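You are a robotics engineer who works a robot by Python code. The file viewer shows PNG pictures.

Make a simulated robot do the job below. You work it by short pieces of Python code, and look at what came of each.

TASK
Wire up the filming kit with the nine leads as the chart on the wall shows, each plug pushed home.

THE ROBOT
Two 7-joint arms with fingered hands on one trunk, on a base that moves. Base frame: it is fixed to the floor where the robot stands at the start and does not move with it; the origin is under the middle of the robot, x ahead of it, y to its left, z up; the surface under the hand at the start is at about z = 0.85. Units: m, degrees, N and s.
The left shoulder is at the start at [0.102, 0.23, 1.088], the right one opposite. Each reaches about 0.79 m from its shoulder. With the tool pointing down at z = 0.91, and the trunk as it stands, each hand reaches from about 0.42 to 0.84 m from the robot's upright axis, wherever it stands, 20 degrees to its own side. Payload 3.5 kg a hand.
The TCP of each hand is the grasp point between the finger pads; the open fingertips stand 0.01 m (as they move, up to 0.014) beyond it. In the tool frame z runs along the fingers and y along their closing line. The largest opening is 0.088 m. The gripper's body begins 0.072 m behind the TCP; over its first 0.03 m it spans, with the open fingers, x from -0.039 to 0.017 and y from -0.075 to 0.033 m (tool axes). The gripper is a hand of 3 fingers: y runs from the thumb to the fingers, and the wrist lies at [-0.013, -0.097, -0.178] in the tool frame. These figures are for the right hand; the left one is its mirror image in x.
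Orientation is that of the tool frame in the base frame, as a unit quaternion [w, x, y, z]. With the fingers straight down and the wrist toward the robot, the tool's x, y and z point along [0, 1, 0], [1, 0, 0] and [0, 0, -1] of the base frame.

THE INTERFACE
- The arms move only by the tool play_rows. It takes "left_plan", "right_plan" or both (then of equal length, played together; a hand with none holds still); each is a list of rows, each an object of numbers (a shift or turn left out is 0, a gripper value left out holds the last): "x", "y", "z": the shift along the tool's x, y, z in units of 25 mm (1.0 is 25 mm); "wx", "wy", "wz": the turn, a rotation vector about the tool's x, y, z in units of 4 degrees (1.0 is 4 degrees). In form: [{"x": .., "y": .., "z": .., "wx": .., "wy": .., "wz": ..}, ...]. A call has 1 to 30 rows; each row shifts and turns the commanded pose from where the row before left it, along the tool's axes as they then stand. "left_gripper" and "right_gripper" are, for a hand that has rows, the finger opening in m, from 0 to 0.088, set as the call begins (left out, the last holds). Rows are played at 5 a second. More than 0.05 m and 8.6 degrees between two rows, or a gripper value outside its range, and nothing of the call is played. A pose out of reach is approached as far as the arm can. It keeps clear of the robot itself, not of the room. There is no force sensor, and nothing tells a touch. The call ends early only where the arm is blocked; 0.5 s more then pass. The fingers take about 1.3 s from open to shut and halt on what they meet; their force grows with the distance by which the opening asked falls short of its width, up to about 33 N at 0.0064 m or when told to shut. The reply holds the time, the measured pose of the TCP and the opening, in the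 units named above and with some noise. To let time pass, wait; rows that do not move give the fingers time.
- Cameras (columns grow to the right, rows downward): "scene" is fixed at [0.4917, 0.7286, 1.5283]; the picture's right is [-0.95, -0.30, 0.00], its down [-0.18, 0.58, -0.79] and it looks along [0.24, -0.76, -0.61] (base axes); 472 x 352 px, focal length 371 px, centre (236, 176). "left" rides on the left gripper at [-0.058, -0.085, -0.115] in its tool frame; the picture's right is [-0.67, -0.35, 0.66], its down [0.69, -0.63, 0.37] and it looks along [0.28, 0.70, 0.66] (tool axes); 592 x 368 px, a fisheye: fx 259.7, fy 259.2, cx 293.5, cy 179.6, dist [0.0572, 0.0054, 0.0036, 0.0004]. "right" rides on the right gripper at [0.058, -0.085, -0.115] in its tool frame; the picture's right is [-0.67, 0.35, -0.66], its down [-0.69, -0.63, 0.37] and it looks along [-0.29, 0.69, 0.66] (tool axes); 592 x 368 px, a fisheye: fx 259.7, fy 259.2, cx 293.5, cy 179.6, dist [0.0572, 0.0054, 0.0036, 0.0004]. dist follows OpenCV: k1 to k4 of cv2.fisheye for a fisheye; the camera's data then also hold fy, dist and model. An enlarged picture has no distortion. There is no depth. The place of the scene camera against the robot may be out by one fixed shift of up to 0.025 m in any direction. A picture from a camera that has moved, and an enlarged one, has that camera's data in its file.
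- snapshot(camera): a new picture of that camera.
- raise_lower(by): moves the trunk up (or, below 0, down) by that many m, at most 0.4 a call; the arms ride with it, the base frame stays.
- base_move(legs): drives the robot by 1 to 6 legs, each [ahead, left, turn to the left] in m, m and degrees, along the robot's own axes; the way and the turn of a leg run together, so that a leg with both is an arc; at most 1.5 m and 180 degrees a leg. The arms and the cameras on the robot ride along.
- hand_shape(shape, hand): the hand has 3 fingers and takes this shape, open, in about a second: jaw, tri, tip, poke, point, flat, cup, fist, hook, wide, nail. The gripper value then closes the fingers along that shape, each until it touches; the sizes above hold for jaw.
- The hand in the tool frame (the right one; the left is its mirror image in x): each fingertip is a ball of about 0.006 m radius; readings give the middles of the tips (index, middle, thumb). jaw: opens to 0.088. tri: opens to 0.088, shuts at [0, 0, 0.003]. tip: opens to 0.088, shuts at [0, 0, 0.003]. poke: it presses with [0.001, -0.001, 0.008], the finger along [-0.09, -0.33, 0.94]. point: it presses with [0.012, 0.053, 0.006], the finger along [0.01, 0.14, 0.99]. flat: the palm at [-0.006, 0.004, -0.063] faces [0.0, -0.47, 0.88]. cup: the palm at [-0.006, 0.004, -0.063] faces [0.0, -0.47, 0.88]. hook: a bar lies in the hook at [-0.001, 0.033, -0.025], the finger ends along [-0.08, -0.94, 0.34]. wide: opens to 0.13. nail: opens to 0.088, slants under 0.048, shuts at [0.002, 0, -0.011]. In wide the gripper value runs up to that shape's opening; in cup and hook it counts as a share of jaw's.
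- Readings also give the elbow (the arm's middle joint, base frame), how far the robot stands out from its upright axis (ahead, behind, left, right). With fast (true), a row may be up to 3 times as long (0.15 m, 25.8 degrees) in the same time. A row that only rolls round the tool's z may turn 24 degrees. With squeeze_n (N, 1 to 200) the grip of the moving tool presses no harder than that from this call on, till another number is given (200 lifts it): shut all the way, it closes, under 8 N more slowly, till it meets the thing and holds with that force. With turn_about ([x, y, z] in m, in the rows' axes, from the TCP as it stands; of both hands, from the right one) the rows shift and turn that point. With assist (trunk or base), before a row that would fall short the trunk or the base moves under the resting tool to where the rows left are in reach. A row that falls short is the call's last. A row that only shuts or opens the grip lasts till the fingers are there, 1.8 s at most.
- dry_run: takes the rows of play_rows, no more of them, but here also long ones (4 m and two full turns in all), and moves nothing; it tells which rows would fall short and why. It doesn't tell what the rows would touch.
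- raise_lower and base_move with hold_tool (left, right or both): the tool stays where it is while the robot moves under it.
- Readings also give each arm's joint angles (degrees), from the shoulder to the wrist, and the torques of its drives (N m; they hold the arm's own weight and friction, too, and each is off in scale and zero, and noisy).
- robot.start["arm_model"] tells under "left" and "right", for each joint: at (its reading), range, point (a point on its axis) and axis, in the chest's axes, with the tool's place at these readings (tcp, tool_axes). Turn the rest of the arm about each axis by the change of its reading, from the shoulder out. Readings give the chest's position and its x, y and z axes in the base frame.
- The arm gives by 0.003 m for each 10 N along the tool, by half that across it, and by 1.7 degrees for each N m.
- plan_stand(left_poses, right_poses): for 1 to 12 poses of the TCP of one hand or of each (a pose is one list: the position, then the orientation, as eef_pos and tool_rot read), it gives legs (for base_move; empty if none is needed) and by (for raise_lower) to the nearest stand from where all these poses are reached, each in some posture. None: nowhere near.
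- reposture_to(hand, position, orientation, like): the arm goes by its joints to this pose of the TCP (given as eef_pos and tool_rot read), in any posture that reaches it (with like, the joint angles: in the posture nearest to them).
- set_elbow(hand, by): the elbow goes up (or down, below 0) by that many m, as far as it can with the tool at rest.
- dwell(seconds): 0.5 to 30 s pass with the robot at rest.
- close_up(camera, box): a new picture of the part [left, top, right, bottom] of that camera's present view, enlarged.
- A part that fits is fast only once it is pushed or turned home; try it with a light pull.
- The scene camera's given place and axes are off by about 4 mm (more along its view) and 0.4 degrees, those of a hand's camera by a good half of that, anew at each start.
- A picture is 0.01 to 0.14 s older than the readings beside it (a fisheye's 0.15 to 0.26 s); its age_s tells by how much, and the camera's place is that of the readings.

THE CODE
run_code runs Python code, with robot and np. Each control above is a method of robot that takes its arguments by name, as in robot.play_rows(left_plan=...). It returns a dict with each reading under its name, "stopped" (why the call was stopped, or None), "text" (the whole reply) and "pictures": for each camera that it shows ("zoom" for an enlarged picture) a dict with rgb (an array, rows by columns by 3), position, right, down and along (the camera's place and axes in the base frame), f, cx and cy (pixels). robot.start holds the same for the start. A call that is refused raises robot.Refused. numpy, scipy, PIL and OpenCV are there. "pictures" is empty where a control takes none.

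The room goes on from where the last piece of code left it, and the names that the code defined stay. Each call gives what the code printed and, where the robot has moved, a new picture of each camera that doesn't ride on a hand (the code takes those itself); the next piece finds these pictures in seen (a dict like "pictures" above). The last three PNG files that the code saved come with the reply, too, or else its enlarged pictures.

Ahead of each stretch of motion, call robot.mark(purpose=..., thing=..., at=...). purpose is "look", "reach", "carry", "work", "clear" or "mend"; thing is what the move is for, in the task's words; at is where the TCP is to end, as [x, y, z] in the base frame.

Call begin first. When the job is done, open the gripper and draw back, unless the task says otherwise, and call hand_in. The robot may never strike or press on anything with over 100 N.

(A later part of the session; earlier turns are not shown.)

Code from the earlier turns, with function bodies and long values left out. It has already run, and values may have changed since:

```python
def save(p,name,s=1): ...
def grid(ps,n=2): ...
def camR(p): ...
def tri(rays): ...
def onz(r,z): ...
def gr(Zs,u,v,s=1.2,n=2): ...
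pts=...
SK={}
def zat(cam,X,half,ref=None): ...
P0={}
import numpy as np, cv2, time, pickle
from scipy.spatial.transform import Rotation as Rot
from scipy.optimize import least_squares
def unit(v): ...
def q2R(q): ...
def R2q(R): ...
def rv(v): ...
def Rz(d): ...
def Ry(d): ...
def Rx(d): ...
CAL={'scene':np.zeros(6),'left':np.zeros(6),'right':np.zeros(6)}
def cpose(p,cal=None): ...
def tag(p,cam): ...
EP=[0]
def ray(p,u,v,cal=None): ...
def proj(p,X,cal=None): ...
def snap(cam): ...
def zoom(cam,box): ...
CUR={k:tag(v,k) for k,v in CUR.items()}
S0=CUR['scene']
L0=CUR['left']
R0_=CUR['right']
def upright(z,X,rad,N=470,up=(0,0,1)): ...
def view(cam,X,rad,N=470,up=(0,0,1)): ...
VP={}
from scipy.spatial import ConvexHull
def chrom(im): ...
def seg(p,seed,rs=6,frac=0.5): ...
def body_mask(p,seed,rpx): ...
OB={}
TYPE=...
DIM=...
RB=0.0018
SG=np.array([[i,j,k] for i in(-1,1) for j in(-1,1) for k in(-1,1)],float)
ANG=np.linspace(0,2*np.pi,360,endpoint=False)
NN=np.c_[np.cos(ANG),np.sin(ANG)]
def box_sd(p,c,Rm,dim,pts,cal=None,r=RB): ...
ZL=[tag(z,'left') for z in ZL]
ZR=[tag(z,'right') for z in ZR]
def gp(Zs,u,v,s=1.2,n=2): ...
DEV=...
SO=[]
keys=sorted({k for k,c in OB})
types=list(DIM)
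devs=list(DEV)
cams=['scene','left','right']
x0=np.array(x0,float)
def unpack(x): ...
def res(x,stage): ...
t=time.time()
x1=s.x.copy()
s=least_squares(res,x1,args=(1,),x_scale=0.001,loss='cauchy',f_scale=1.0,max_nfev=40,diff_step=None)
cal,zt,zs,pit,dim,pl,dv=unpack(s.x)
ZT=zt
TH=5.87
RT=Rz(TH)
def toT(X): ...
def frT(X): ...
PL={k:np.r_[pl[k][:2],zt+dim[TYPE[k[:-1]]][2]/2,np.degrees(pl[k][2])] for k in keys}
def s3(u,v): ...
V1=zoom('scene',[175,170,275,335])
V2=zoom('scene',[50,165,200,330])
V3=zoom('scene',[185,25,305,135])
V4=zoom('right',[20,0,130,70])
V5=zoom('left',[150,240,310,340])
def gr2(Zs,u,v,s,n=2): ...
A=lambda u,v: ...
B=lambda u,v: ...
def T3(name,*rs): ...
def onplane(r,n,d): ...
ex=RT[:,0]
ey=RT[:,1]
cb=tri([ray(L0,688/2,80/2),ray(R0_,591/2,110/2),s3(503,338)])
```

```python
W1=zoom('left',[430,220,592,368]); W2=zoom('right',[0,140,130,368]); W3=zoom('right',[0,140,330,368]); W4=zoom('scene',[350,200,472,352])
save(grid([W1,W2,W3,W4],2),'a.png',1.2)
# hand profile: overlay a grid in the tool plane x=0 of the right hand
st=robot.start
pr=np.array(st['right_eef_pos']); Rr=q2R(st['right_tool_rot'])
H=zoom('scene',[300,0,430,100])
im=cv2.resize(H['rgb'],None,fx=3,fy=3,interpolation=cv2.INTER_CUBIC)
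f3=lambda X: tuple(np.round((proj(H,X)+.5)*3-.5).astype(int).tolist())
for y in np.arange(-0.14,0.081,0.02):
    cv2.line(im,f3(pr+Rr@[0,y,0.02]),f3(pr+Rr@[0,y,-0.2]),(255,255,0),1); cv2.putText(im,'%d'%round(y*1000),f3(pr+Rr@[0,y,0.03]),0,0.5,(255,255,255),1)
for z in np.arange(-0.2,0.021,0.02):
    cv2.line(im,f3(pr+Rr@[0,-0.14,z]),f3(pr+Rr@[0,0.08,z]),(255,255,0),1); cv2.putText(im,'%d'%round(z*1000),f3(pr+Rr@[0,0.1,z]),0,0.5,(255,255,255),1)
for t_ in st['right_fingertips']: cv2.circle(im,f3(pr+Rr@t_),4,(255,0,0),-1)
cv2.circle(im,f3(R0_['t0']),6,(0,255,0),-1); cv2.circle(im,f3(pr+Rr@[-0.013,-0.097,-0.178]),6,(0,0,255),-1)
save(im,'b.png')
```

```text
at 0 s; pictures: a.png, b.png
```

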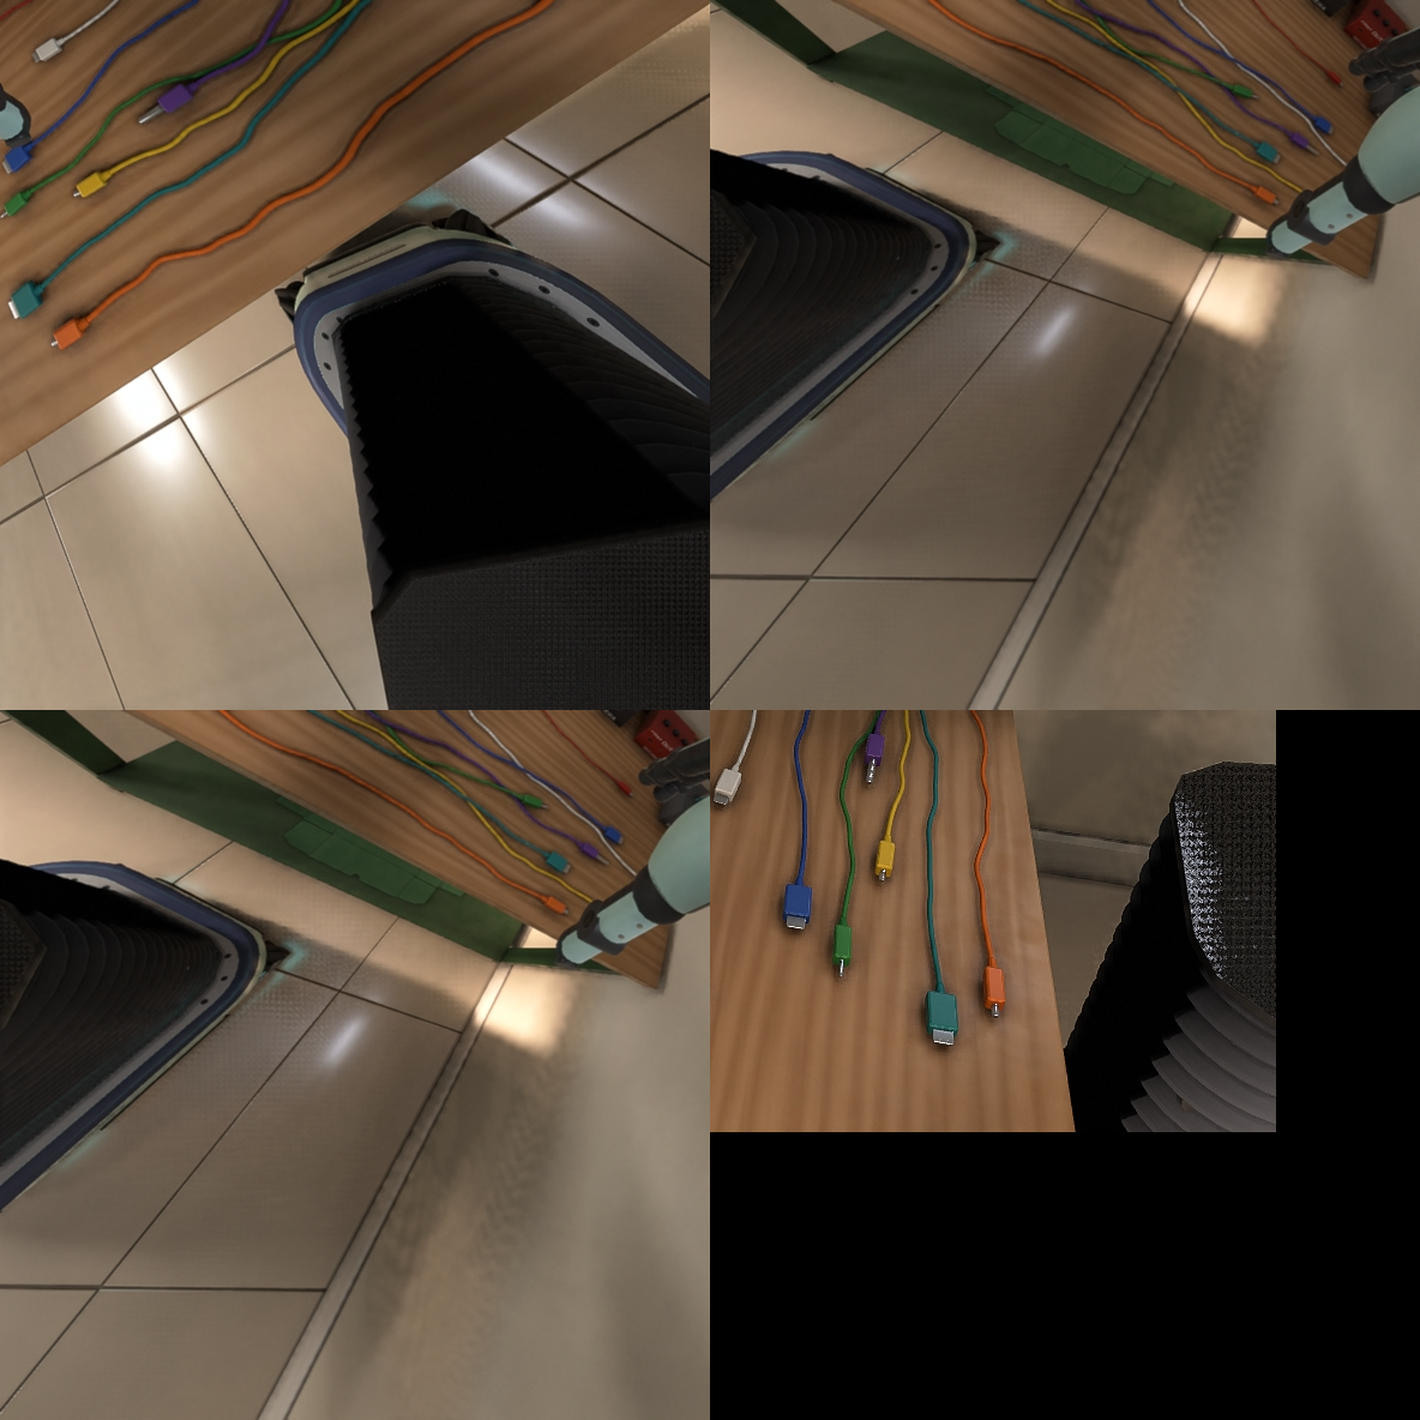

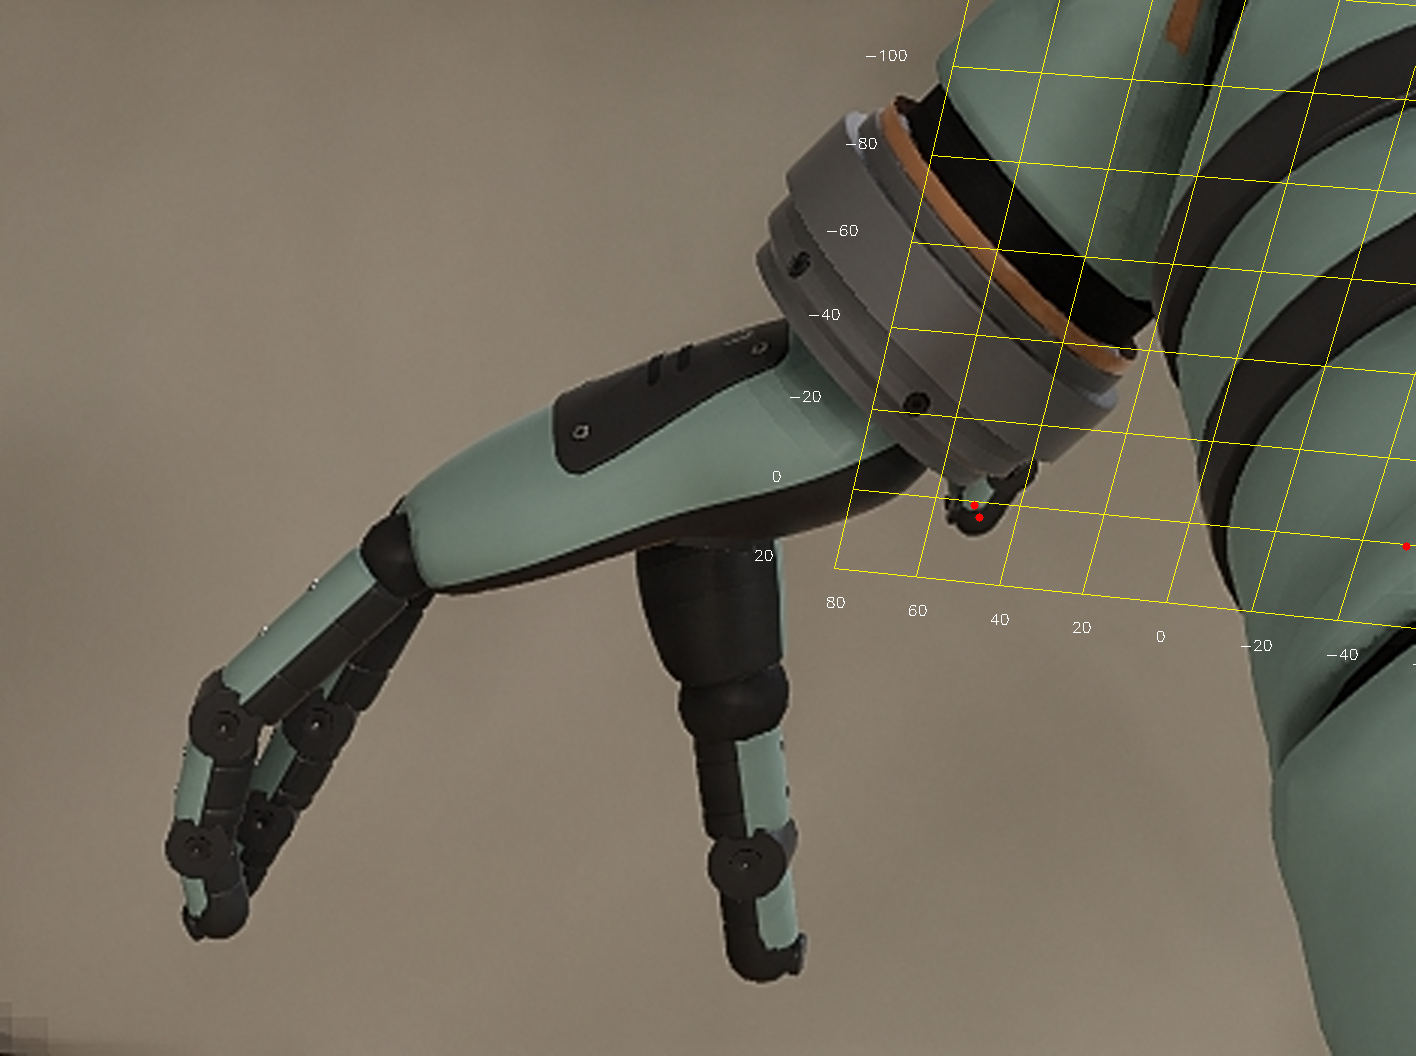

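```python
pr=np.array(st['left_eef_pos']); Rr=q2R(st['left_tool_rot'])
im=cv2.resize(H['rgb'],None,fx=3,fy=3,interpolation=cv2.INTER_CUBIC)
for y in np.arange(-0.14,0.081,0.02):
    cv2.line(im,f3(pr+Rr@[0,y,0.02]),f3(pr+Rr@[0,y,-0.2]),(255,255,0),1); cv2.putText(im,'%d'%round(y*1000),f3(pr+Rr@[0,y,0.025]),0,0.5,(255,255,255),1)
for z in np.arange(-0.2,0.021,0.02):
    cv2.line(im,f3(pr+Rr@[0,-0.14,z]),f3(pr+Rr@[0,0.08,z]),(255,255,0),1); cv2.putText(im,'%d'%round(z*1000),f3(pr+Rr@[0,0.088,z]),0,0.5,(255,255,255),1)
for t_ in st['left_fingertips']: cv2.circle(im,f3(pr+Rr@t_),4,(255,0,0),-1)
cv2.circle(im,f3(L0['t0']),6,(0,255,0),-1); cv2.circle(im,f3(pr+Rr@[0.013,-0.097,-0.178]),6,(0,0,255),-1)
save(im,'b.png')
G=lambda u,v: gr2([W1,W2,W3,W4],u,v,1.2)
print('FR wheel',tri([G(465,218),G(990,243)]), onz(G(465,213),0.05),onz(G(997,243),0.05))
print('FL wheel',onz(G(278,292),0.05))
print('body front',[onz(G(370,240),z) for z in (0.1,0.2)],[onz(G(920,190),z) for z in (0.1,0.2)])
print('shelf',[toT(onz(G(1000,165),z)) for z in (0.1,0.15,0.2,0.25)], 'leg', [toT(onz(G(1215,252),z)) for z in (0.1,0.15,0.2,0.25)])
print('wall foot',toT(onz(G(1036,578),0)),toT(onz(G(1170,322),0)))
print('trunk top front',tri([G(398,572),ray(W4,*((np.array([1197,935])-710)/1.2))]),tri([G(708,517),ray(W4,*((np.array([1173,800])-710)/1.2))]))
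print('bellows foot',[onz(G(345,320),z) for z in (0.25,0.3,0.35)])
```

```text
FR wheel (array([ 0.2084, -0.1743,  0.0647]), [1.03, 1.03]) [ 0.2122 -0.1829  0.05  ] [ 0.2124 -0.1837  0.05  ]
FL wheel [0.2137 0.1871 0.05  ]
body front [array([ 0.2354, -0.0278,  0.1   ]), array([ 0.25  , -0.0309,  0.2   ])] [array([0.2335, 0.0117, 0.1   ]), array([ 0.2367, -0.0122,  0.2   ])]
shelf [array([ 0.3362, -0.0814,  0.1   ]), array([ 0.3323, -0.0907,  0.15  ]), array([ 0.3285, -0.0999,  0.2   ]), array([ 0.3246, -0.1091,  0.25  ])] leg [array([ 0.3609, -0.7187,  0.1   ]), array([ 0.356 , -0.7016,  0.15  ]), array([ 0.3512, -0.6845,  0.2   ]), array([ 0.3463, -0.6673,  0.25  ])]
wall foot [-0.2945 -0.7363  0.    ] [ 0.1568 -0.7282  0.    ]
trunk top front (array([0.2046, 0.0863, 0.8132]), [2.18, 2.18]) (array([ 0.2056, -0.0752,  0.8121]), [0.9, 0.9])
bellows foot [array([0.1906, 0.0865, 0.25  ]), array([0.201 , 0.0794, 0.3   ]), array([0.2114, 0.0723, 0.35  ])]
at 0 s; pictures: b.png
```

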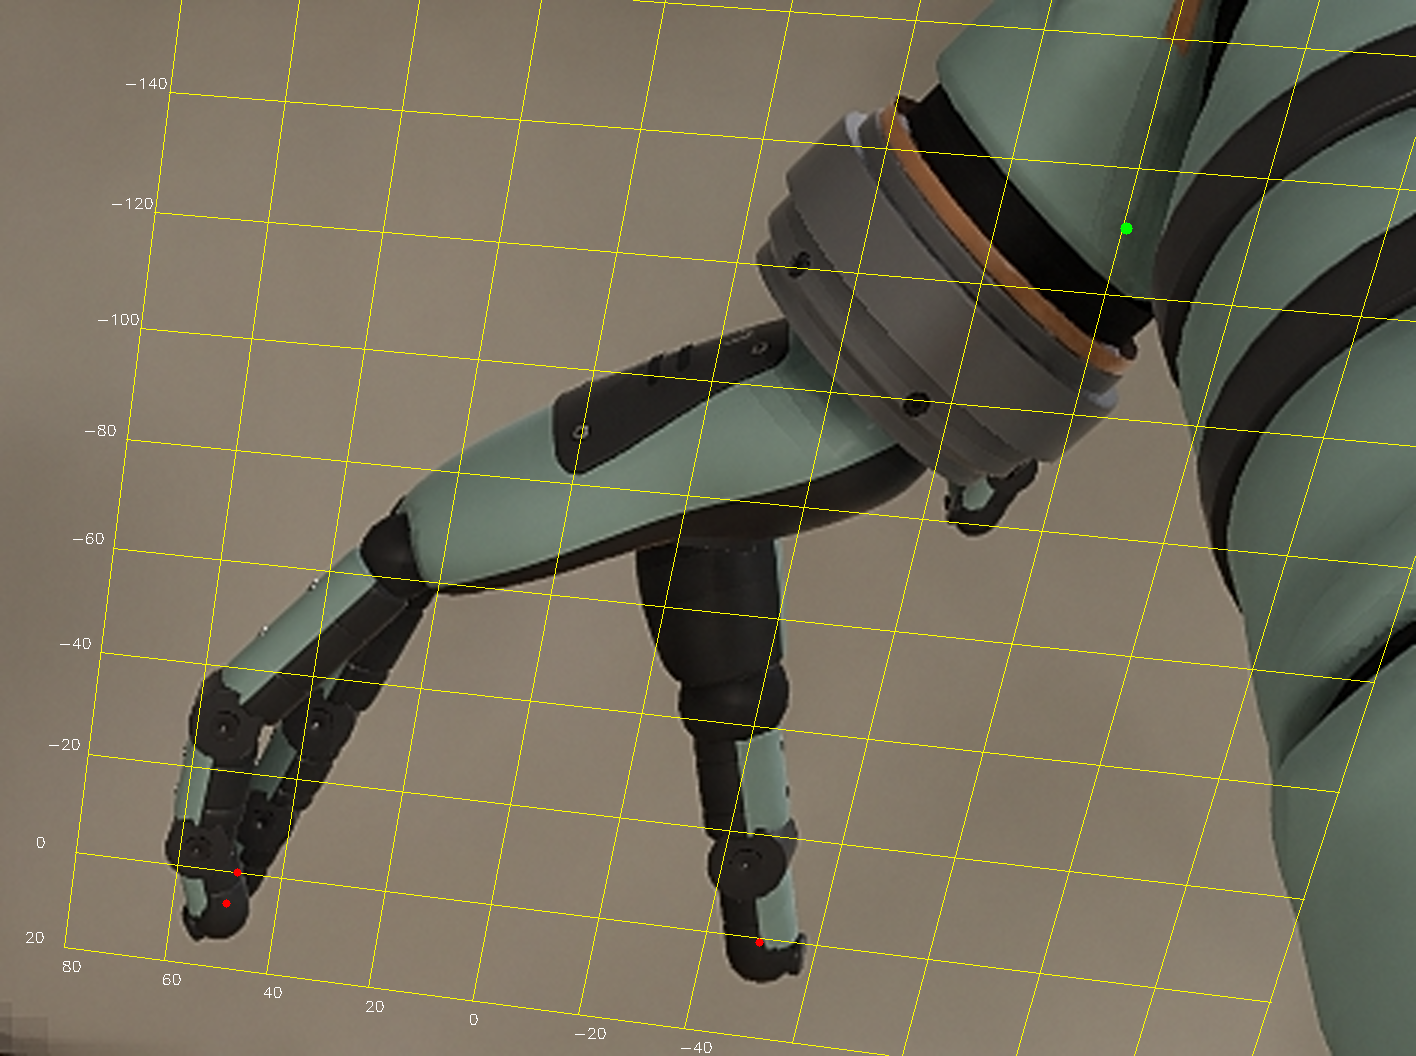

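```python
AM=robot.start['arm_model']
def _rot(a,th):
    c,s=np.cos(th),np.sin(th); K=np.array([[0,-a[2],a[1]],[a[2],0,-a[0]],[-a[1],a[0],0]]); return np.eye(3)+s*K+(1-c)*K@K
ARM={}
for h in ('left','right'):
    m=AM[h]; Rt=np.array(m['tool_axes']).T; U,_,Vt=np.linalg.svd(Rt)
    ARM[h]=dict(at=np.radians(m['at']),rng=np.radians(m['range']),P=np.array(m['point']),A=np.array([unit(a) for a in m['axis']]),tcp=np.array(m['tcp']),Rt=U@Vt)
def fk(h,q):
    m=ARM[h]; Rm=np.eye(3); t=np.zeros(3); P=[];A=[]
    for i in range(7):
        p=Rm@m['P'][i]+t; a=Rm@m['A'][i]; P.append(p);A.append(a)
        Q=_rot(a,q[i]-m['at'][i]); Rm=Q@Rm; t=Q@(t-p)+p
    return Rm@m['tcp']+t,Rm@m['Rt'],np.array(P),np.array(A)
def ik(h,p,Rm,q0,it=60,qref=None,wn=0.1):
    q=np.array(q0,float); lo,hi=ARM[h]['rng'].T
    for k in range(it):
        pp,RR,P,A=fk(h,q); e=np.r_[p-pp,0.3*Rot.from_matrix(Rm@RR.T).as_rotvec()]
        if np.linalg.norm(e)<2e-4 and (qref is None or k>it//2): break
        J=np.vstack([np.cross(A,pp-P).T,0.3*A.T]); w=np.ones(7)
        for _ in range(2):
            Jw=J*w; Ji=Jw.T@np.linalg.inv(Jw@Jw.T+1e-4*np.eye(6)); dq=w*(Ji@e)
            if qref is not None and k<it//2: dq+=w*((np.eye(7)-Ji@Jw)@(w*wn*(qref-q)))
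            sat=((q>=hi-1e-6)&(dq>0))|((q<=lo+1e-6)&(dq<0))
            if not sat.any(): break
            w[sat]=0
        n=np.abs(dq).max(); q=np.clip(q+dq*min(1,0.3/max(n,1e-9)),lo,hi)
    pp,RR,P,A=fk(h,q); e=np.r_[p-pp,0.3*Rot.from_matrix(Rm@RR.T).as_rotvec()]
    return q,np.linalg.norm(e)
CH0=(np.array(st['chest position'])-[-0.0004,-0.0045,0],np.array(st['chest axes']).T)
def chestT(stand,ch=None):
    """chest pose in the bench frame for stand (x',y',heading' deg)"""
    ch=ch or CH0; Q=Rz(stand[2]); return Q@ch[0]+[stand[0],stand[1],0],Q@ch[1]
# obstacles in the bench frame: (centre, half, yaw)
def bx(x0,x1,y0,y1,z0,z1,yaw=0): return (np.array([x0+x1,y0+y1,z0+z1])/2,np.array([x1-x0,y1-y0,z1-z0])/2,Rz(yaw))
OBS={'table':bx(.346,.998,-.742,.341,.80,.848),'wallB':bx(1.003,1.2,-2,2,0,2.5),'wallR':bx(-2,1.2,-1,-.742,0,2.5),'rail':bx(.92,.937,-.73,.326,.848,.908),
'lampB':bx(.626,.746,.212,.286,.848,.921,-11),'lampP':bx(.674,.696,.208,.29,1.04,1.14,-11),'lampS':bx(.679,.693,.242,.256,.92,1.04),
'monB':bx(.797,.917,.105,.214,.848,.921),'monS':bx(.848,.866,.085,.231,.94,1.041),'supply':bx(.722,.842,-.132,.075,.848,.925),'mixer':bx(.784,.904,-.318,-.152,.848,.921),'mixK':bx(.82,.845,-.30,-.17,.92,.933),
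'camB':bx(.796,.916,-.436,-.344,.848,.921),'camC':bx(.845,.902,-.436,-.344,.93,1.022),'camL':bx(.793,.85,-.424,-.356,.948,1.015),'rec':bx(.796,.916,-.62,-.488,.848,.921),'recK':bx(.83,.85,-.6,-.5,.92,.933),
'micB':bx(.651,.771,-.71,-.639,.848,.921),'micS':bx(.704,.718,-.681,-.667,.92,1.0),'micH':bx(.686,.736,-.70,-.65,.99,1.12)}
OC=np.array([o[0] for o in OBS.values()]);OH=np.array([o[1] for o in OBS.values()]);ORr=np.array([o[2] for o in OBS.values()]);ON=list(OBS)
def hand_sph(h,w):
    t=w/2+0.006; s=[]
    def seg_(a,b,r0,r1,n):
        for u in np.linspace(0,1,n): s.append([*(np.array(a)*(1-u)+np.array(b)*u),r0*(1-u)+r1*u])
    ky=0.027+ (t-0.006)*0.55
    for x0,x1,x2 in ((0.005,0.009,0.012),(-0.009,-0.013,-0.016)):
        seg_((x0,t,0.003),(x1,ky,-0.030),0.0065,0.008,4); seg_((x1,ky,-0.030),(x2,0.012,-0.066),0.008,0.008,4)
        seg_((x2*0.8,0.006,-0.069),(x2*0.6-0.005,-0.05,-0.092),0.011,0.016,4)
    seg_((0,-t,0.003),(0.002,-0.03-(t-0.006)*0.15,-0.04),0.0065,0.01,5); seg_((0.002,-0.03-(t-0.006)*0.15,-0.04),(0.002,-0.033,-0.07),0.012,0.014,3)
    for a in np.linspace(0,2*np.pi,8,endpoint=False): s.append([*(np.array([-0.013,-0.056,-0.122])+0.021*(np.cos(a)*np.array([1,0,0])+np.sin(a)*np.array([0,0.8,-0.6]))),0.015])
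    s.append([-0.013,-0.075,-0.148,0.036]); s.append([-0.013,-0.097,-0.178,0.05]); s.append([0.058,-0.085,-0.115,0.012])
    s=np.array(s)
    if h=='left': s[:,0]*=-1
    return s
def sph_clear(C,r,skip=()):
    d=np.einsum('onj,oji->oni',C[None]-OC[:,None],ORr); q=np.abs(d)-OH[:,None]
    sd=np.linalg.norm(np.maximum(q,0),axis=-1)+np.minimum(q.max(-1),0)-r[None]
    for n in skip: sd[ON.index(n)]=1
    i,j=np.unravel_index(sd.argmin(),sd.shape); return round(float(sd[i,j]),4),ON[i],int(j)
def hand_clear(h,p,Rm,w,skip=('table',)):
    s=hand_sph(h,w); return sph_clear(p+s[:,:3]@Rm.T,s[:,3],skip)
def arm_sph(h,q,chT):
    _,_,P,_=fk(h,q); P=P@chT[1].T+chT[0]; u=np.linspace(0,1,6)[:,None]
    C=np.vstack([P[1]*(1-u)+P[3]*u,P[3]*(1-u)+P[5]*u]); r=np.r_[np.full(6,0.065),np.linspace(0.062,0.05,6)]
    return C,r,P
def gripR(side,yaw,lean=0,roll=0):
    """tool axes for a plug that points along yaw (deg); side 'L': wrist on the plug's left. lean: wrist back toward the cord; roll: wrist toward upright"""
    if side=='L': B_=np.array([[1,0,0],[0,-1,0],[0,0,-1.]]).T; sg=1
    else: B_=np.array([[-1,0,0],[0,1,0],[0,0,-1.]]).T; sg=-1
    return Rz(yaw)@Rx(sg*roll)@Ry(-lean)@B_
SOCK={'24V':(.7219,.0472,0),'19V':(.7219,.009,0),'12V':(.7219,-.0292,0),'9V':(.7219,-.0674,0),'USB':(.7219,-.1056,0),'mxSCREEN':(.7838,-.1775,0),'mxPOWER':(.7838,-.2157,0),'mxSOUND':(.7838,-.2539,0),'mxCAMERA':(.7838,-.2921,0),
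'camVIDEO':(.7963,-.3703,0),'camPOWER':(.7963,-.4085,0),'recPOWER':(.7962,-.5146,0),'recOUT':(.7962,-.5528,0),'recMIC':(.7962,-.591,0),'monPOWER':(.797,.180,0),'monVIDEO':(.797,.141,0),'lamp':(.626,.26,-11),'mic':(.651,-.674,0)}
for n,(x,y,a) in SOCK.items():
    o=[]
    for h,sd in (('left','L'),('right','R')):
        for lean in (0,12):
            p=np.array([x,y,0.889])-Rz(a)@[0.022,0,-0.003]; o.append(hand_clear(h,p,gripR(sd,a,lean),0.02)[:2])
    print(n,o)
```

```text
24V [(0.0011, 'supply'), (0.0062, 'supply'), (0.0022, 'supply'), (0.0062, 'supply')]
19V [(0.0011, 'supply'), (0.0062, 'supply'), (0.0011, 'supply'), (0.0062, 'supply')]
12V [(0.0011, 'supply'), (0.0062, 'supply'), (0.0011, 'supply'), (0.0062, 'supply')]
9V [(0.0011, 'supply'), (0.0062, 'supply'), (0.0011, 'supply'), (0.0062, 'supply')]
USB [(0.003, 'supply'), (0.0062, 'supply'), (0.0011, 'supply'), (0.0062, 'supply')]
mxSCREEN [(0.0013, 'mixer'), (0.0031, 'supply'), (0.0031, 'mixer'), (0.005, 'supply')]
mxPOWER [(0.0013, 'mixer'), (0.0063, 'mixer'), (0.0013, 'mixer'), (0.0063, 'mixer')]
mxSOUND [(0.0013, 'mixer'), (0.0063, 'mixer'), (0.0013, 'mixer'), (0.0063, 'mixer')]
mxCAMERA [(0.0031, 'mixer'), (0.0063, 'mixer'), (-0.0116, 'camL'), (0.0063, 'mixer')]
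camVIDEO [(-0.0074, 'camL'), (0.0058, 'camB'), (-0.0127, 'camL'), (-0.0034, 'camL')]
camPOWER [(-0.0119, 'camL'), (-0.0031, 'camL'), (-0.0074, 'camL'), (0.0058, 'camB')]
recPOWER [(-0.006, 'camL'), (0.0059, 'rec'), (0.0026, 'rec'), (-0.0092, 'micH')]
recOUT [(0.0009, 'rec'), (0.0059, 'rec'), (0.0002, 'micH'), (-0.0361, 'micH')]
recMIC [(0.0015, 'rec'), (0.0059, 'rec'), (-0.029, 'micH'), (-0.0361, 'micH')]
monPOWER [(0.0011, 'monB'), (-0.0029, 'lampS'), (0.0011, 'monB'), (0.0061, 'monB')]
monVIDEO [(0.0011, 'monB'), (0.0041, 'lampS'), (0.0011, 'monB'), (0.0061, 'monB')]
lamp [(0.002, 'lampB'), (0.0071, 'lampB'), (0.002, 'lampB'), (0.0071, 'lampB')]
mic [(0.0011, 'micB'), (0.0061, 'micB'), (-0.079, 'wallR'), (-0.079, 'wallR')]
at 0 s; pictures: none, as the robot has not moved
```

```python
rng=np.random.default_rng(0)
Q0={'left':np.radians(st['left_joint angles']),'right':np.radians(st['right_joint angles'])}
def solve(h,p,Rm,stand,n=8,seeds=None,ch=None):
    c=chestT(stand,ch); pc=c[1].T@(p-c[0]); Rc=c[1].T@Rm; out=[]
    lo,hi=ARM[h]['rng'].T
    for s_ in (seeds if seeds is not None else [lo+(hi-lo)*rng.random(7) for _ in range(n)]):
        q,e=ik(h,pc,Rc,s_,it=50)
        if e<1e-3:
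            C,r,P=arm_sph(h,q,c); out.append((q,sph_clear(C,r),P[3],np.degrees(np.minimum(q-lo,hi-q))))
    return out
for h in ('left','right'):
    q=Q0[h].copy(); o=[]
    for e in (2,15,30,45,60,90,120,144):
        q[3]=np.radians(e); P=fk(h,q)[2]; o.append((e,round(np.linalg.norm(P[5]-P[1]),3)))
    print(h,o)
    c=chestT((0,0,0)); print('shoulder pts',fk(h,Q0[h])[2][:3]@c[1].T+c[0])
for n,(x,y,a) in SOCK.items():
    o=[]
    for h,sd in (('left','L'),('right','R'),('right','L'),('left','R')):
        p=np.array([x,y,0.889])-Rz(a)@[0.022,0,-0.003]; Rm=gripR(sd,a,12); w=p+Rm@[-0.013*(1 if h=='right' else -1),-0.097,-0.178]
        sh=np.array([0.075+0.102,0.23 if h=='left' else -0.23,1.088]); dx=w[0]-sh[0]; m=0.575**2-dx**2-(w[2]-sh[2])**2
        o.append((h[0]+sd,(round(w[1]-sh[1]-np.sqrt(m),2),round(w[1]-sh[1]+np.sqrt(m),2)) if m>0 else None))
    print(n,[(a_,tuple(map(float,b_)) if b_ else None) for a_,b_ in o])
for dz in (0,):
    for pose in ([0.80,-0.23,0.89]+R2q(gripR('R',0,0)),[0.86,-0.23,0.89]+R2q(gripR('R',0,0)),[0.74,-0.23,0.89]+R2q(gripR('R',0,0)),[0.70,-0.23,0.89]+R2q(gripR('R',0,0))):
        print(pose[:3],robot.plan_stand(right_poses=[pose])['text'].replace('\n',' '))
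```

```text
left [(2, np.float64(0.588)), (15, np.float64(0.59)), (30, np.float64(0.582)), (45, np.float64(0.564)), (60, np.float64(0.537)), (90, np.float64(0.456)), (120, np.float64(0.344)), (144, np.float64(0.237))]
shoulder pts [[0.0816 0.1773 1.0589]
 [0.102  0.2343 1.0885]
 [0.1699 0.253  1.1451]]
right [(2, np.float64(0.588)), (15, np.float64(0.589)), (30, np.float64(0.582)), (45, np.float64(0.564)), (60, np.float64(0.537)), (90, np.float64(0.456)), (120, np.float64(0.344)), (144, np.float64(0.237))]
shoulder pts [[ 0.0816 -0.1687  1.0589]
 [ 0.1009 -0.233   1.0644]
 [ 0.0632 -0.2915  1.1221]]
24V [('lL', (-0.37, 0.2)), ('rR', (-0.11, 0.47)), ('rL', (0.05, 0.7)), ('lR', (-0.61, 0.05))]
19V [('lL', (-0.41, 0.16)), ('rR', (-0.14, 0.43)), ('rL', (0.01, 0.66)), ('lR', (-0.64, 0.01))]
12V [('lL', (-0.45, 0.12)), ('rR', (-0.18, 0.39)), ('rL', (-0.03, 0.62)), ('lR', (-0.68, -0.03))]
9V [('lL', (-0.49, 0.09)), ('rR', (-0.22, 0.35)), ('rL', (-0.07, 0.59)), ('lR', (-0.72, -0.07))]
USB [('lL', (-0.52, 0.05)), ('rR', (-0.26, 0.31)), ('rL', (-0.1, 0.55)), ('lR', (-0.76, -0.11))]
mxSCREEN [('lL', (-0.44, -0.18)), ('rR', (-0.17, 0.08)), ('rL', (-0.06, 0.36)), ('lR', (-0.71, -0.3))]
mxPOWER [('lL', (-0.48, -0.22)), ('rR', (-0.21, 0.04)), ('rL', (-0.1, 0.32)), ('lR', (-0.75, -0.33))]
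mxSOUND [('lL', (-0.51, -0.26)), ('rR', (-0.25, 0.01)), ('rL', (-0.14, 0.28)), ('lR', (-0.79, -0.37))]
mxCAMERA [('lL', (-0.55, -0.3)), ('rR', (-0.29, -0.03)), ('rL', (-0.17, 0.24)), ('lR', (-0.83, -0.41))]
camVIDEO [('lL', (-0.55, -0.46)), ('rR', (-0.28, -0.19)), ('rL', (-0.22, 0.13)), ('lR', (-0.87, -0.52))]
camPOWER [('lL', (-0.59, -0.5)), ('rR', (-0.32, -0.23)), ('rL', (-0.26, 0.09)), ('lR', (-0.91, -0.56))]
recPOWER [('lL', (-0.69, -0.6)), ('rR', (-0.43, -0.34)), ('rL', (-0.36, -0.01)), ('lR', (-1.02, -0.67))]
recOUT [('lL', (-0.73, -0.64)), ('rR', (-0.46, -0.37)), ('rL', (-0.4, -0.05)), ('lR', (-1.05, -0.71))]
recMIC [('lL', (-0.77, -0.68)), ('rR', (-0.5, -0.41)), ('rL', (-0.44, -0.09)), ('lR', (-1.09, -0.74))]
monPOWER [('lL', (0.01, 0.08)), ('rR', (0.28, 0.35)), ('rL', (0.34, 0.68)), ('lR', (-0.32, 0.02))]
monVIDEO [('lL', (-0.03, 0.04)), ('rR', (0.24, 0.31)), ('rL', (0.3, 0.64)), ('lR', (-0.36, -0.01))]
lamp [('lL', (-0.26, 0.52)), ('rR', (-0.02, 0.83)), ('rL', (0.18, 1.01)), ('lR', (-0.5, 0.4))]
mic [('lL', (-1.19, -0.42)), ('rR', (-0.92, -0.16)), ('rL', (-0.76, 0.06)), ('lR', (-1.41, -0.59))]
[0.8, -0.23, 0.89] legs: [[0.075, -0.075, 0.0], [0.0, 0.0, 15.0]] by: -0.1
[0.86, -0.23, 0.89] legs: [[0.15, -0.45, 0.0], [0.0, 0.0, 90.0]] by: 0.0
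[0.74, -0.23, 0.89] legs: [[0.075, -0.075, 0.0], [0.0, 0.0, 15.0]] by: -0.1
[0.7, -0.23, 0.89] legs: [[0.075, 0.0, 0.0], [0.0, 0.0, 15.0]] by: -0.1
at 0 s; pictures: scene
```

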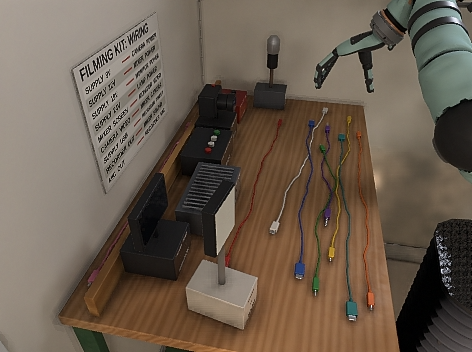

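```python
ST=dict(robot.start); LOG=[dict(robot.start)]
MOUNT={}
def tpose(h,s=None):
    s=s or ST; return np.array(s[h+'_eef_pos'],float),q2R(s[h+'_tool_rot'])
def upd(r,show=True):
    for k,v in r.items():
        if k not in('pictures','text'): ST[k]=v
    ST['text']=r['text']; LOG.append({k:v for k,v in r.items() if k!='pictures'}); EP[0]=len(LOG)-1
    for c,p in r.get('pictures',{}).items():
        if c in CUR: CUR[c]=tag(p,c)
    if r.get('stopped'): print('STOPPED:',r['stopped'])
    return r
for h,p in (('left',L0),('right',R0_)):
    t,Rm=tpose(h); print(h,Rm.T@(p['t0']-t)*1000,Rot.from_matrix(Rm.T@p['R0']).as_rotvec(degrees=True))
robot.mark(purpose='reach',thing='red lead',at=[0.50,-0.008,1.11])
r=upd(robot.raise_lower(by=-0.1)); print(r['text'])
L1=snap('left');R1=snap('right')
for h,p in (('left',L1),('right',R1)):
    t,Rm=tpose(h); print(h,Rm.T@(p['t0']-t)*1000,Rot.from_matrix(Rm.T@p['R0']).as_rotvec(degrees=True))
save(np.vstack([L1['rgb'],R1['rgb']]),'a.png',1.5)
```

```text
left [ -57.1473  -86.5811 -116.9622] [ -41.5416  -46.742  -130.9387]
right [  56.1456  -83.643  -115.7026] [-41.5517  46.8624 130.6735]
clock: 1.8
left_eef_pos: [0.4975, -0.007, 1.1103]
left_tool_rot: [-0.001, 0.707, 0.708, 0.002]
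left_width: 0.0877
left_shape: jaw
left_fingertips: [[-0.0049, 0.0488, 0.002], [0.009, 0.049, 0.0028], [-0.0002, -0.0497, 0.0009]]
left_joint angles: [167.7, 47.6, -88.3, 86.8, 144.5, -114.1, 111.1]
left_joint torques: [6.63, 2.35, 3.37, -4.13, -0.63, 0.08, -0.06]
left_elbow: [0.325, 0.2707, 1.2068]
right_eef_pos: [0.3818, -0.3348, 1.067]
right_tool_rot: [-0.022, 0.707, 0.706, -0.021]
right_width: 0.0877
right_shape: jaw
right_fingertips: [[0.0046, 0.0491, 0.0024], [-0.0084, 0.0499, 0.0034], [-0.0005, -0.0503, 0.0006]]
right_joint angles: [77.9, 147.4, -15.7, 115.8, 164.8, -94.5, 51.8]
right_joint torques: [-0.13, 3.33, 2.5, -3.73, -0.08, 0.25, 0.05]
right_elbow: [0.0496, -0.4401, 1.1335]
trunk travel left (down, up): [-0.05, 0.405]
robot x, y, heading: [-0.0004, -0.0045, 0.0]
stands out: [0.562, 0.247, 0.329, 0.518]
chest position: [0.0972, -0.0006, 0.947]
chest axes: [[0.9085, 0.0004, -0.4179], [0.0, 1.0, 0.001], [0.4179, -0.0009, 0.9085]]
the right hand was carried 0.026 m aside
left [ -58.0832  -85.117  -117.268 ] [ -41.444   -46.759  -130.8021]
right [  58.1541  -84.2133 -116.3148] [-41.4991  46.5502 130.7092]
at 2 s; pictures: scene, a.png
```

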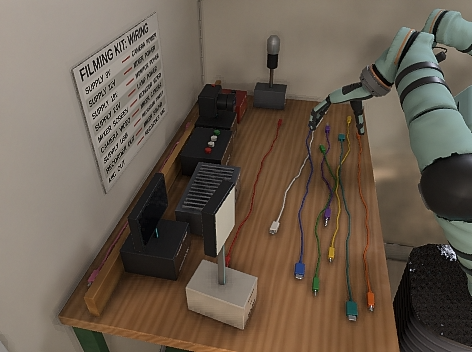

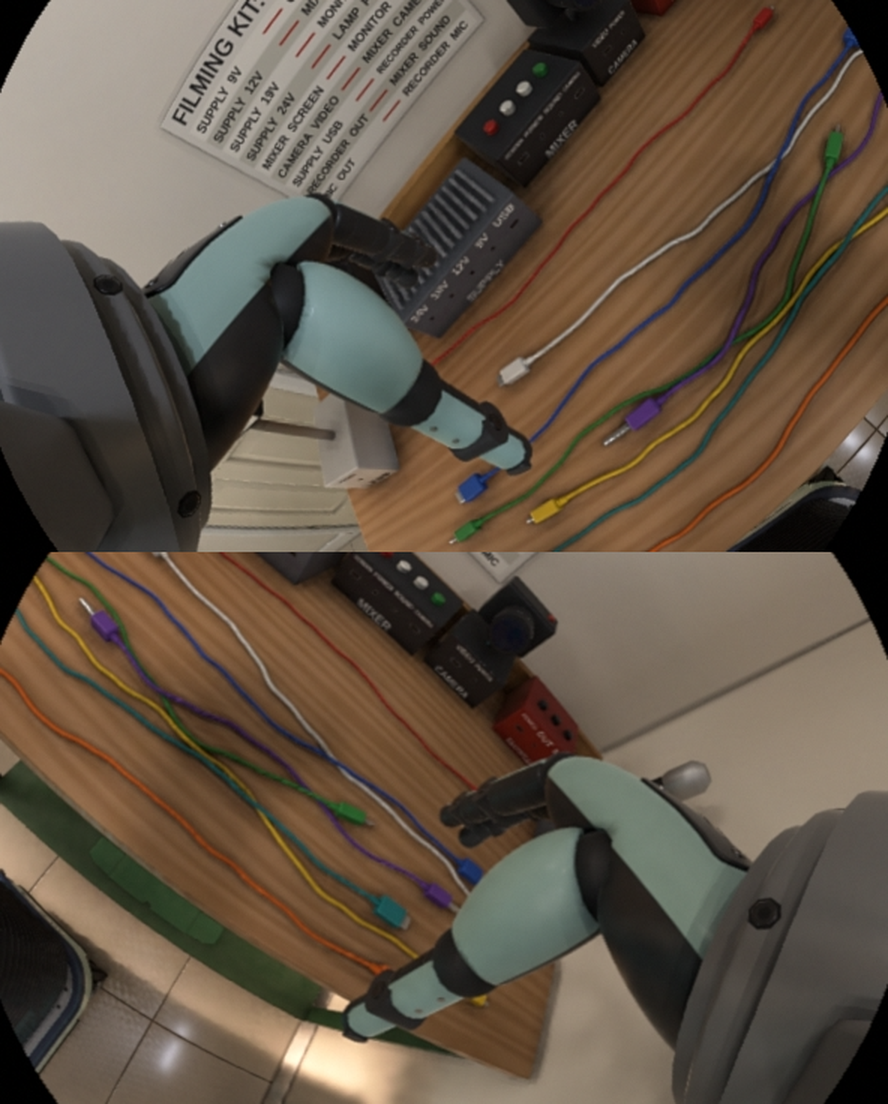

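```python
print(L1['t0'],L1['along'],R1['t0'],R1['along'])
for i in range(3):
    r=upd(robot.dwell(seconds=0.5)); a=snap('left'); b=snap('right')
    print(r['left_eef_pos'],r['left_tool_rot'],a['t0'],a['along'],'|',r['right_eef_pos'],b['t0'],b['along'],r['chest position'],r['robot x, y, heading'])
```

```text
[ 0.4123 -0.0657  1.2272] [ 0.6941  0.2878 -0.6599] [ 0.3049 -0.2767  1.1883] [ 0.6503 -0.2848 -0.7043]
[0.4992, -0.0067, 1.1099] [-0.002, 0.707, 0.708, 0.002] [ 0.4136 -0.0662  1.2262] [ 0.6932  0.2879 -0.6608] | [0.3829, -0.3342, 1.0656] [ 0.3064 -0.2772  1.1863] [ 0.65   -0.2856 -0.7042] [0.0985, 0.0005, 0.9461] [-0.0004, -0.0045, 0.0]
[0.4997, -0.0068, 1.1095] [-0.002, 0.707, 0.708, 0.002] [ 0.4147 -0.0658  1.2252] [ 0.6932  0.2874 -0.661 ] | [0.3825, -0.335, 1.0646] [ 0.3081 -0.2777  1.1869] [ 0.6484 -0.2862 -0.7055] [0.0986, 0.0004, 0.9461] [-0.0004, -0.0045, 0.0]
[0.4996, -0.0068, 1.1094] [-0.002, 0.707, 0.708, 0.002] [ 0.4146 -0.0658  1.2252] [ 0.6932  0.2873 -0.661 ] | [0.3825, -0.335, 1.0645] [ 0.308  -0.2777  1.1869] [ 0.6484 -0.2863 -0.7054] [0.0986, 0.0004, 0.9461] [-0.0004, -0.0045, 0.0]
at 3 s; pictures: scene
```

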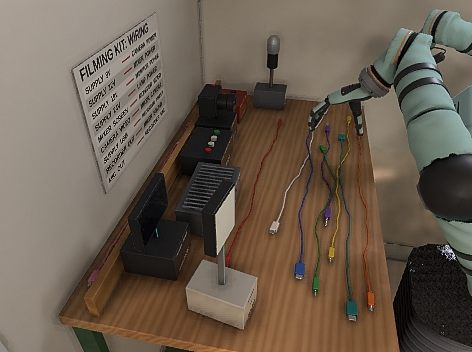

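```python
def chest_now():
    x,y,a=ST['robot x, y, heading']; Q=Rz(a)
    return Q.T@(np.array(ST['chest position'])-[x,y,0]),Q.T@np.array(ST['chest axes']).T
def stand_now():
    x,y,a=ST['robot x, y, heading']; p=toT([x,y,0]); return (p[0],p[1],a-TH)
CH0=chest_now(); print(CH0)
def ikT(h,p,Rm,stand,q0,qref=None,it=60):
    c=chestT(stand); return ik(h,c[1].T@(p-c[0]),c[1].T@Rm,q0,it=it,qref=qref)
def family(h,p,Rm,stand,n=40):
    o=solve(h,p,Rm,stand,n=n); o=[x for x in o if x[1][0]>0.01]
    for sg in (-1,1):
        oo=sorted([x for x in o if np.sign(x[0][5])==sg],key=lambda x:x[2][2]); last=-9
        for x in oo:
            if x[2][2]-last>0.035 or x is oo[-1]: print('   ',np.degrees(x[0]).round(0),'elbow',x[2].round(2),'margin',x[3].min().round(0),x[1][:2]); last=x[2][2]
stand=(0.06,-0.15,0)
for h,sd,name,p,yaw,lean in (('left','L','redL',[.702,.15,.857],86,12),('left','L','9V',[.70,-.067,.892],0,12),('left','L','orangeL',[.39,.18,.857],89,12),('right','R','redR',[.653,-.52,.857],-93,12),('right','R','camPOWER',[.774,-.4085,.892],0,12),('right','R','orangeR',[.377,-.49,.857],-91,12)):
    print(name); family(h,np.array(p),gripR(sd,yaw,lean),stand,n=60)
```

```text
(array([0.099 , 0.0049, 0.9461]), array([[ 0.9079,  0.    ,  0.4192],
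       [ 0.0005,  1.    , -0.001 ],
       [-0.4192,  0.0011,  0.9079]]))
redL
    [  83.   73.  -33.  106.   94. -111.   72.] elbow [0.41 0.32 0.93] margin 38.0 (0.0144, 'table')
    [ 139.   84. -110.  107.   95.  -72.   69.] elbow [0.38 0.31 1.07] margin 31.0 (0.0507, 'lampP')
    [-14. 147.  33.  98. 108. -49.  58.] elbow [0.36 0.25 1.13] margin 0.0 (0.0507, 'lampP')
    [165.   5. 147. 106. -78. -42. -72.] elbow [ 0.41 -0.04  1.15] margin 0.0 (0.0508, 'lampP')
    [  90.   79.  -45.  106. -149.  102. -172.] elbow [0.41 0.33 0.96] margin 0.0 (0.0402, 'table')
    [ -51.  135.   84.   97. -126.   76. -158.] elbow [0.37 0.3  1.05] margin 12.0 (0.0508, 'lampP')
    [ -14.  147.   33.   98.  -98.   49. -147.] elbow [0.36 0.25 1.13] margin 0.0 (0.0508, 'lampP')
    [165.   5. 147. 106.  80.  42.  87.] elbow [ 0.41 -0.04  1.15] margin 0.0 (0.0507, 'lampP')
9V
    [102.  52. -42.  84. 127. -96. -11.] elbow [0.49 0.22 0.94] margin 37.0 (0.0314, 'table')
    [126.  62. -85.  84. 145. -68. -31.] elbow [0.47 0.23 1.05] margin 19.0 (0.07, 'lampP')
    [ 138.   61. -104.   84.  156.  -60.  -41.] elbow [0.46 0.22 1.09] margin 8.0 (0.0768, 'lampP')
    [ 159.   50. -142.   83. -164.  -51.  -73.] elbow [0.43 0.16 1.16] margin 0.0 (0.1009, 'supply')
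    [ 161.   47. -146.   83. -157.  -52.  -77.] elbow [0.43 0.14 1.17] margin 1.0 (0.1009, 'supply')
    [ 104.   54.  -48.   84. -105.   92.  112.] elbow [0.49 0.22 0.96] margin 59.0 (0.0388, 'table')
    [126.  62. -86.  84. -72.  68. 112.] elbow [0.47 0.23 1.05] margin 44.0 (0.0704, 'lampP')
    [ 144.   60. -114.   84.  -45.   56.  102.] elbow [0.45 0.21 1.11] margin 26.0 (0.0821, 'lampP')
    [ 153.   55. -130.   84.  -27.   52.   91.] elbow [0.44 0.18 1.14] margin 17.0 (0.0925, 'lampP')
orangeL
redR
    [ 84.  97. -45. 114.  97. -91.  69.] elbow [ 0.33 -0.66  1.  ] margin 30.0 (0.0216, 'wallR')
    [-59. 121.  91. 106.  96. -80.  66.] elbow [ 0.31 -0.64  1.03] margin 7.0 (0.0372, 'wallR')
    [-14. 125.  40. 107. 100. -68.  64.] elbow [ 0.31 -0.62  1.08] margin 22.0 (0.054, 'wallR')
    [152.  -0. 124. 114. -59. -65. -72.] elbow [ 0.45 -0.23  1.1 ] margin 18.0 (0.098, 'table')
    [  73.   94.  -31.  113. -141.   97. -169.] elbow [ 0.33 -0.66  0.98] margin 3.0 (0.0201, 'wallR')
    [  96.   99.  -60.  114. -134.   87. -162.] elbow [ 0.32 -0.65  1.01] margin 10.0 (0.0238, 'wallR')
    [ 168.   95. -144.  113. -123.   67. -150.] elbow [ 0.31 -0.63  1.09] margin 2.0 (0.0474, 'wallR')
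    [   6.  143.    6.  108.  -95.   43. -145.] elbow [ 0.3  -0.56  1.15] margin 4.0 (0.1072, 'table')
    [170.  19. 147. 113.  83.  32.  77.] elbow [ 0.4  -0.31  1.19] margin 0.0 (0.1127, 'table')
camPOWER
    [  98.   47.  -10.   48.  127. -133.  -26.] elbow [ 0.5  -0.5   0.93] margin 31.0 (0.0183, 'table')
    [ 106.   60.  -48.   49.  146. -110.  -41.] elbow [ 0.48 -0.53  0.98] margin 18.0 (0.0469, 'table')
    [118.  64. -81.  49. 163. -97. -53.] elbow [ 0.47 -0.53  1.02] margin 1.0 (0.0568, 'camL')
    [ 138.   60. -129.   49. -163.  -87.  -72.] elbow [ 0.46 -0.51  1.08] margin 1.0 (0.0567, 'camL')
    [ 142.   57. -142.   49. -152.  -87.  -77.] elbow [ 0.46 -0.49  1.09] margin 5.0 (0.0567, 'camL')
    [  99.   49.  -16.   48. -143.  129.   59.] elbow [ 0.49 -0.5   0.94] margin 21.0 (0.0239, 'table')
    [122.  17.  89.  49.  63. 164. -12.] elbow [ 0.52 -0.35  0.99] margin 0.0 (0.0534, 'table')
    [121.  65. -87.  49. -70.  95.  67.] elbow [ 0.47 -0.53  1.03] margin 47.0 (0.0567, 'camL')
    [ 138.   60. -130.   49.  -34.   87.   57.] elbow [ 0.46 -0.51  1.08] margin 17.0 (0.0567, 'camL')
    [ 141.   57. -140.   49.  -24.   87.   53.] elbow [ 0.46 -0.49  1.09] margin 7.0 (0.0567, 'camL')
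orangeR
at 3 s; pictures: none, as the robot has not moved
```

```python
def leg_to(sx,sy,sa):
    x,y,a=ST['robot x, y, heading']; tg=frT([sx,sy,0]); d=Rz(a).T@(tg-[x,y,0]); da=sa+TH-a; th=np.radians(da)
    k=1 if abs(th)<1e-6 else (th/2)/np.sin(th/2); l=k*(Rz(-da/2)@d)
    return [round(float(l[0]),4),round(float(l[1]),4),round(float(da),2)]
def tT(h):
    t,Rm=tpose(h); return toT(t),RT.T@Rm
def brief():
    print('t',ST['clock'],'stand',np.round(stand_now(),3),'chest',ST['chest position'])
    for h in ('left','right'):
        p,Rm=tT(h); print(' ',h,p,'w',ST[h+'_width'],'q',ST[h+'_joint angles'],'elbow',toT(ST[h+'_elbow']).round(3))
def mark(purpose,thing,atT): robot.mark(purpose=purpose,thing=thing,at=[round(float(v),4) for v in frT(atT)])
mark('reach','red lead',[0.565,-0.125,1.11])
lg=leg_to(0.06,-0.12,0); print(lg)
r=upd(robot.base_move(legs=[lg])); brief(); print(r['stands out'])
```

```text
[0.0667, -0.1123, 5.87]
t 5.2 stand [ 0.059 -0.117  0.13 ] chest [0.1701, -0.0992, 0.9474]
  left [ 0.5597 -0.1214  1.1087] w 0.0877 q [167.5, 47.6, -88.2, 87.0, 144.2, -114.0, 111.1] elbow [0.387 0.157 1.208]
  right [ 0.4439 -0.4497  1.0647] w 0.0877 q [77.6, 147.2, -15.6, 115.9, 164.6, -94.4, 51.8] elbow [ 0.108 -0.556  1.133]
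[0.564, 0.257, 0.33, 0.518]
at 5 s; pictures: scene
```

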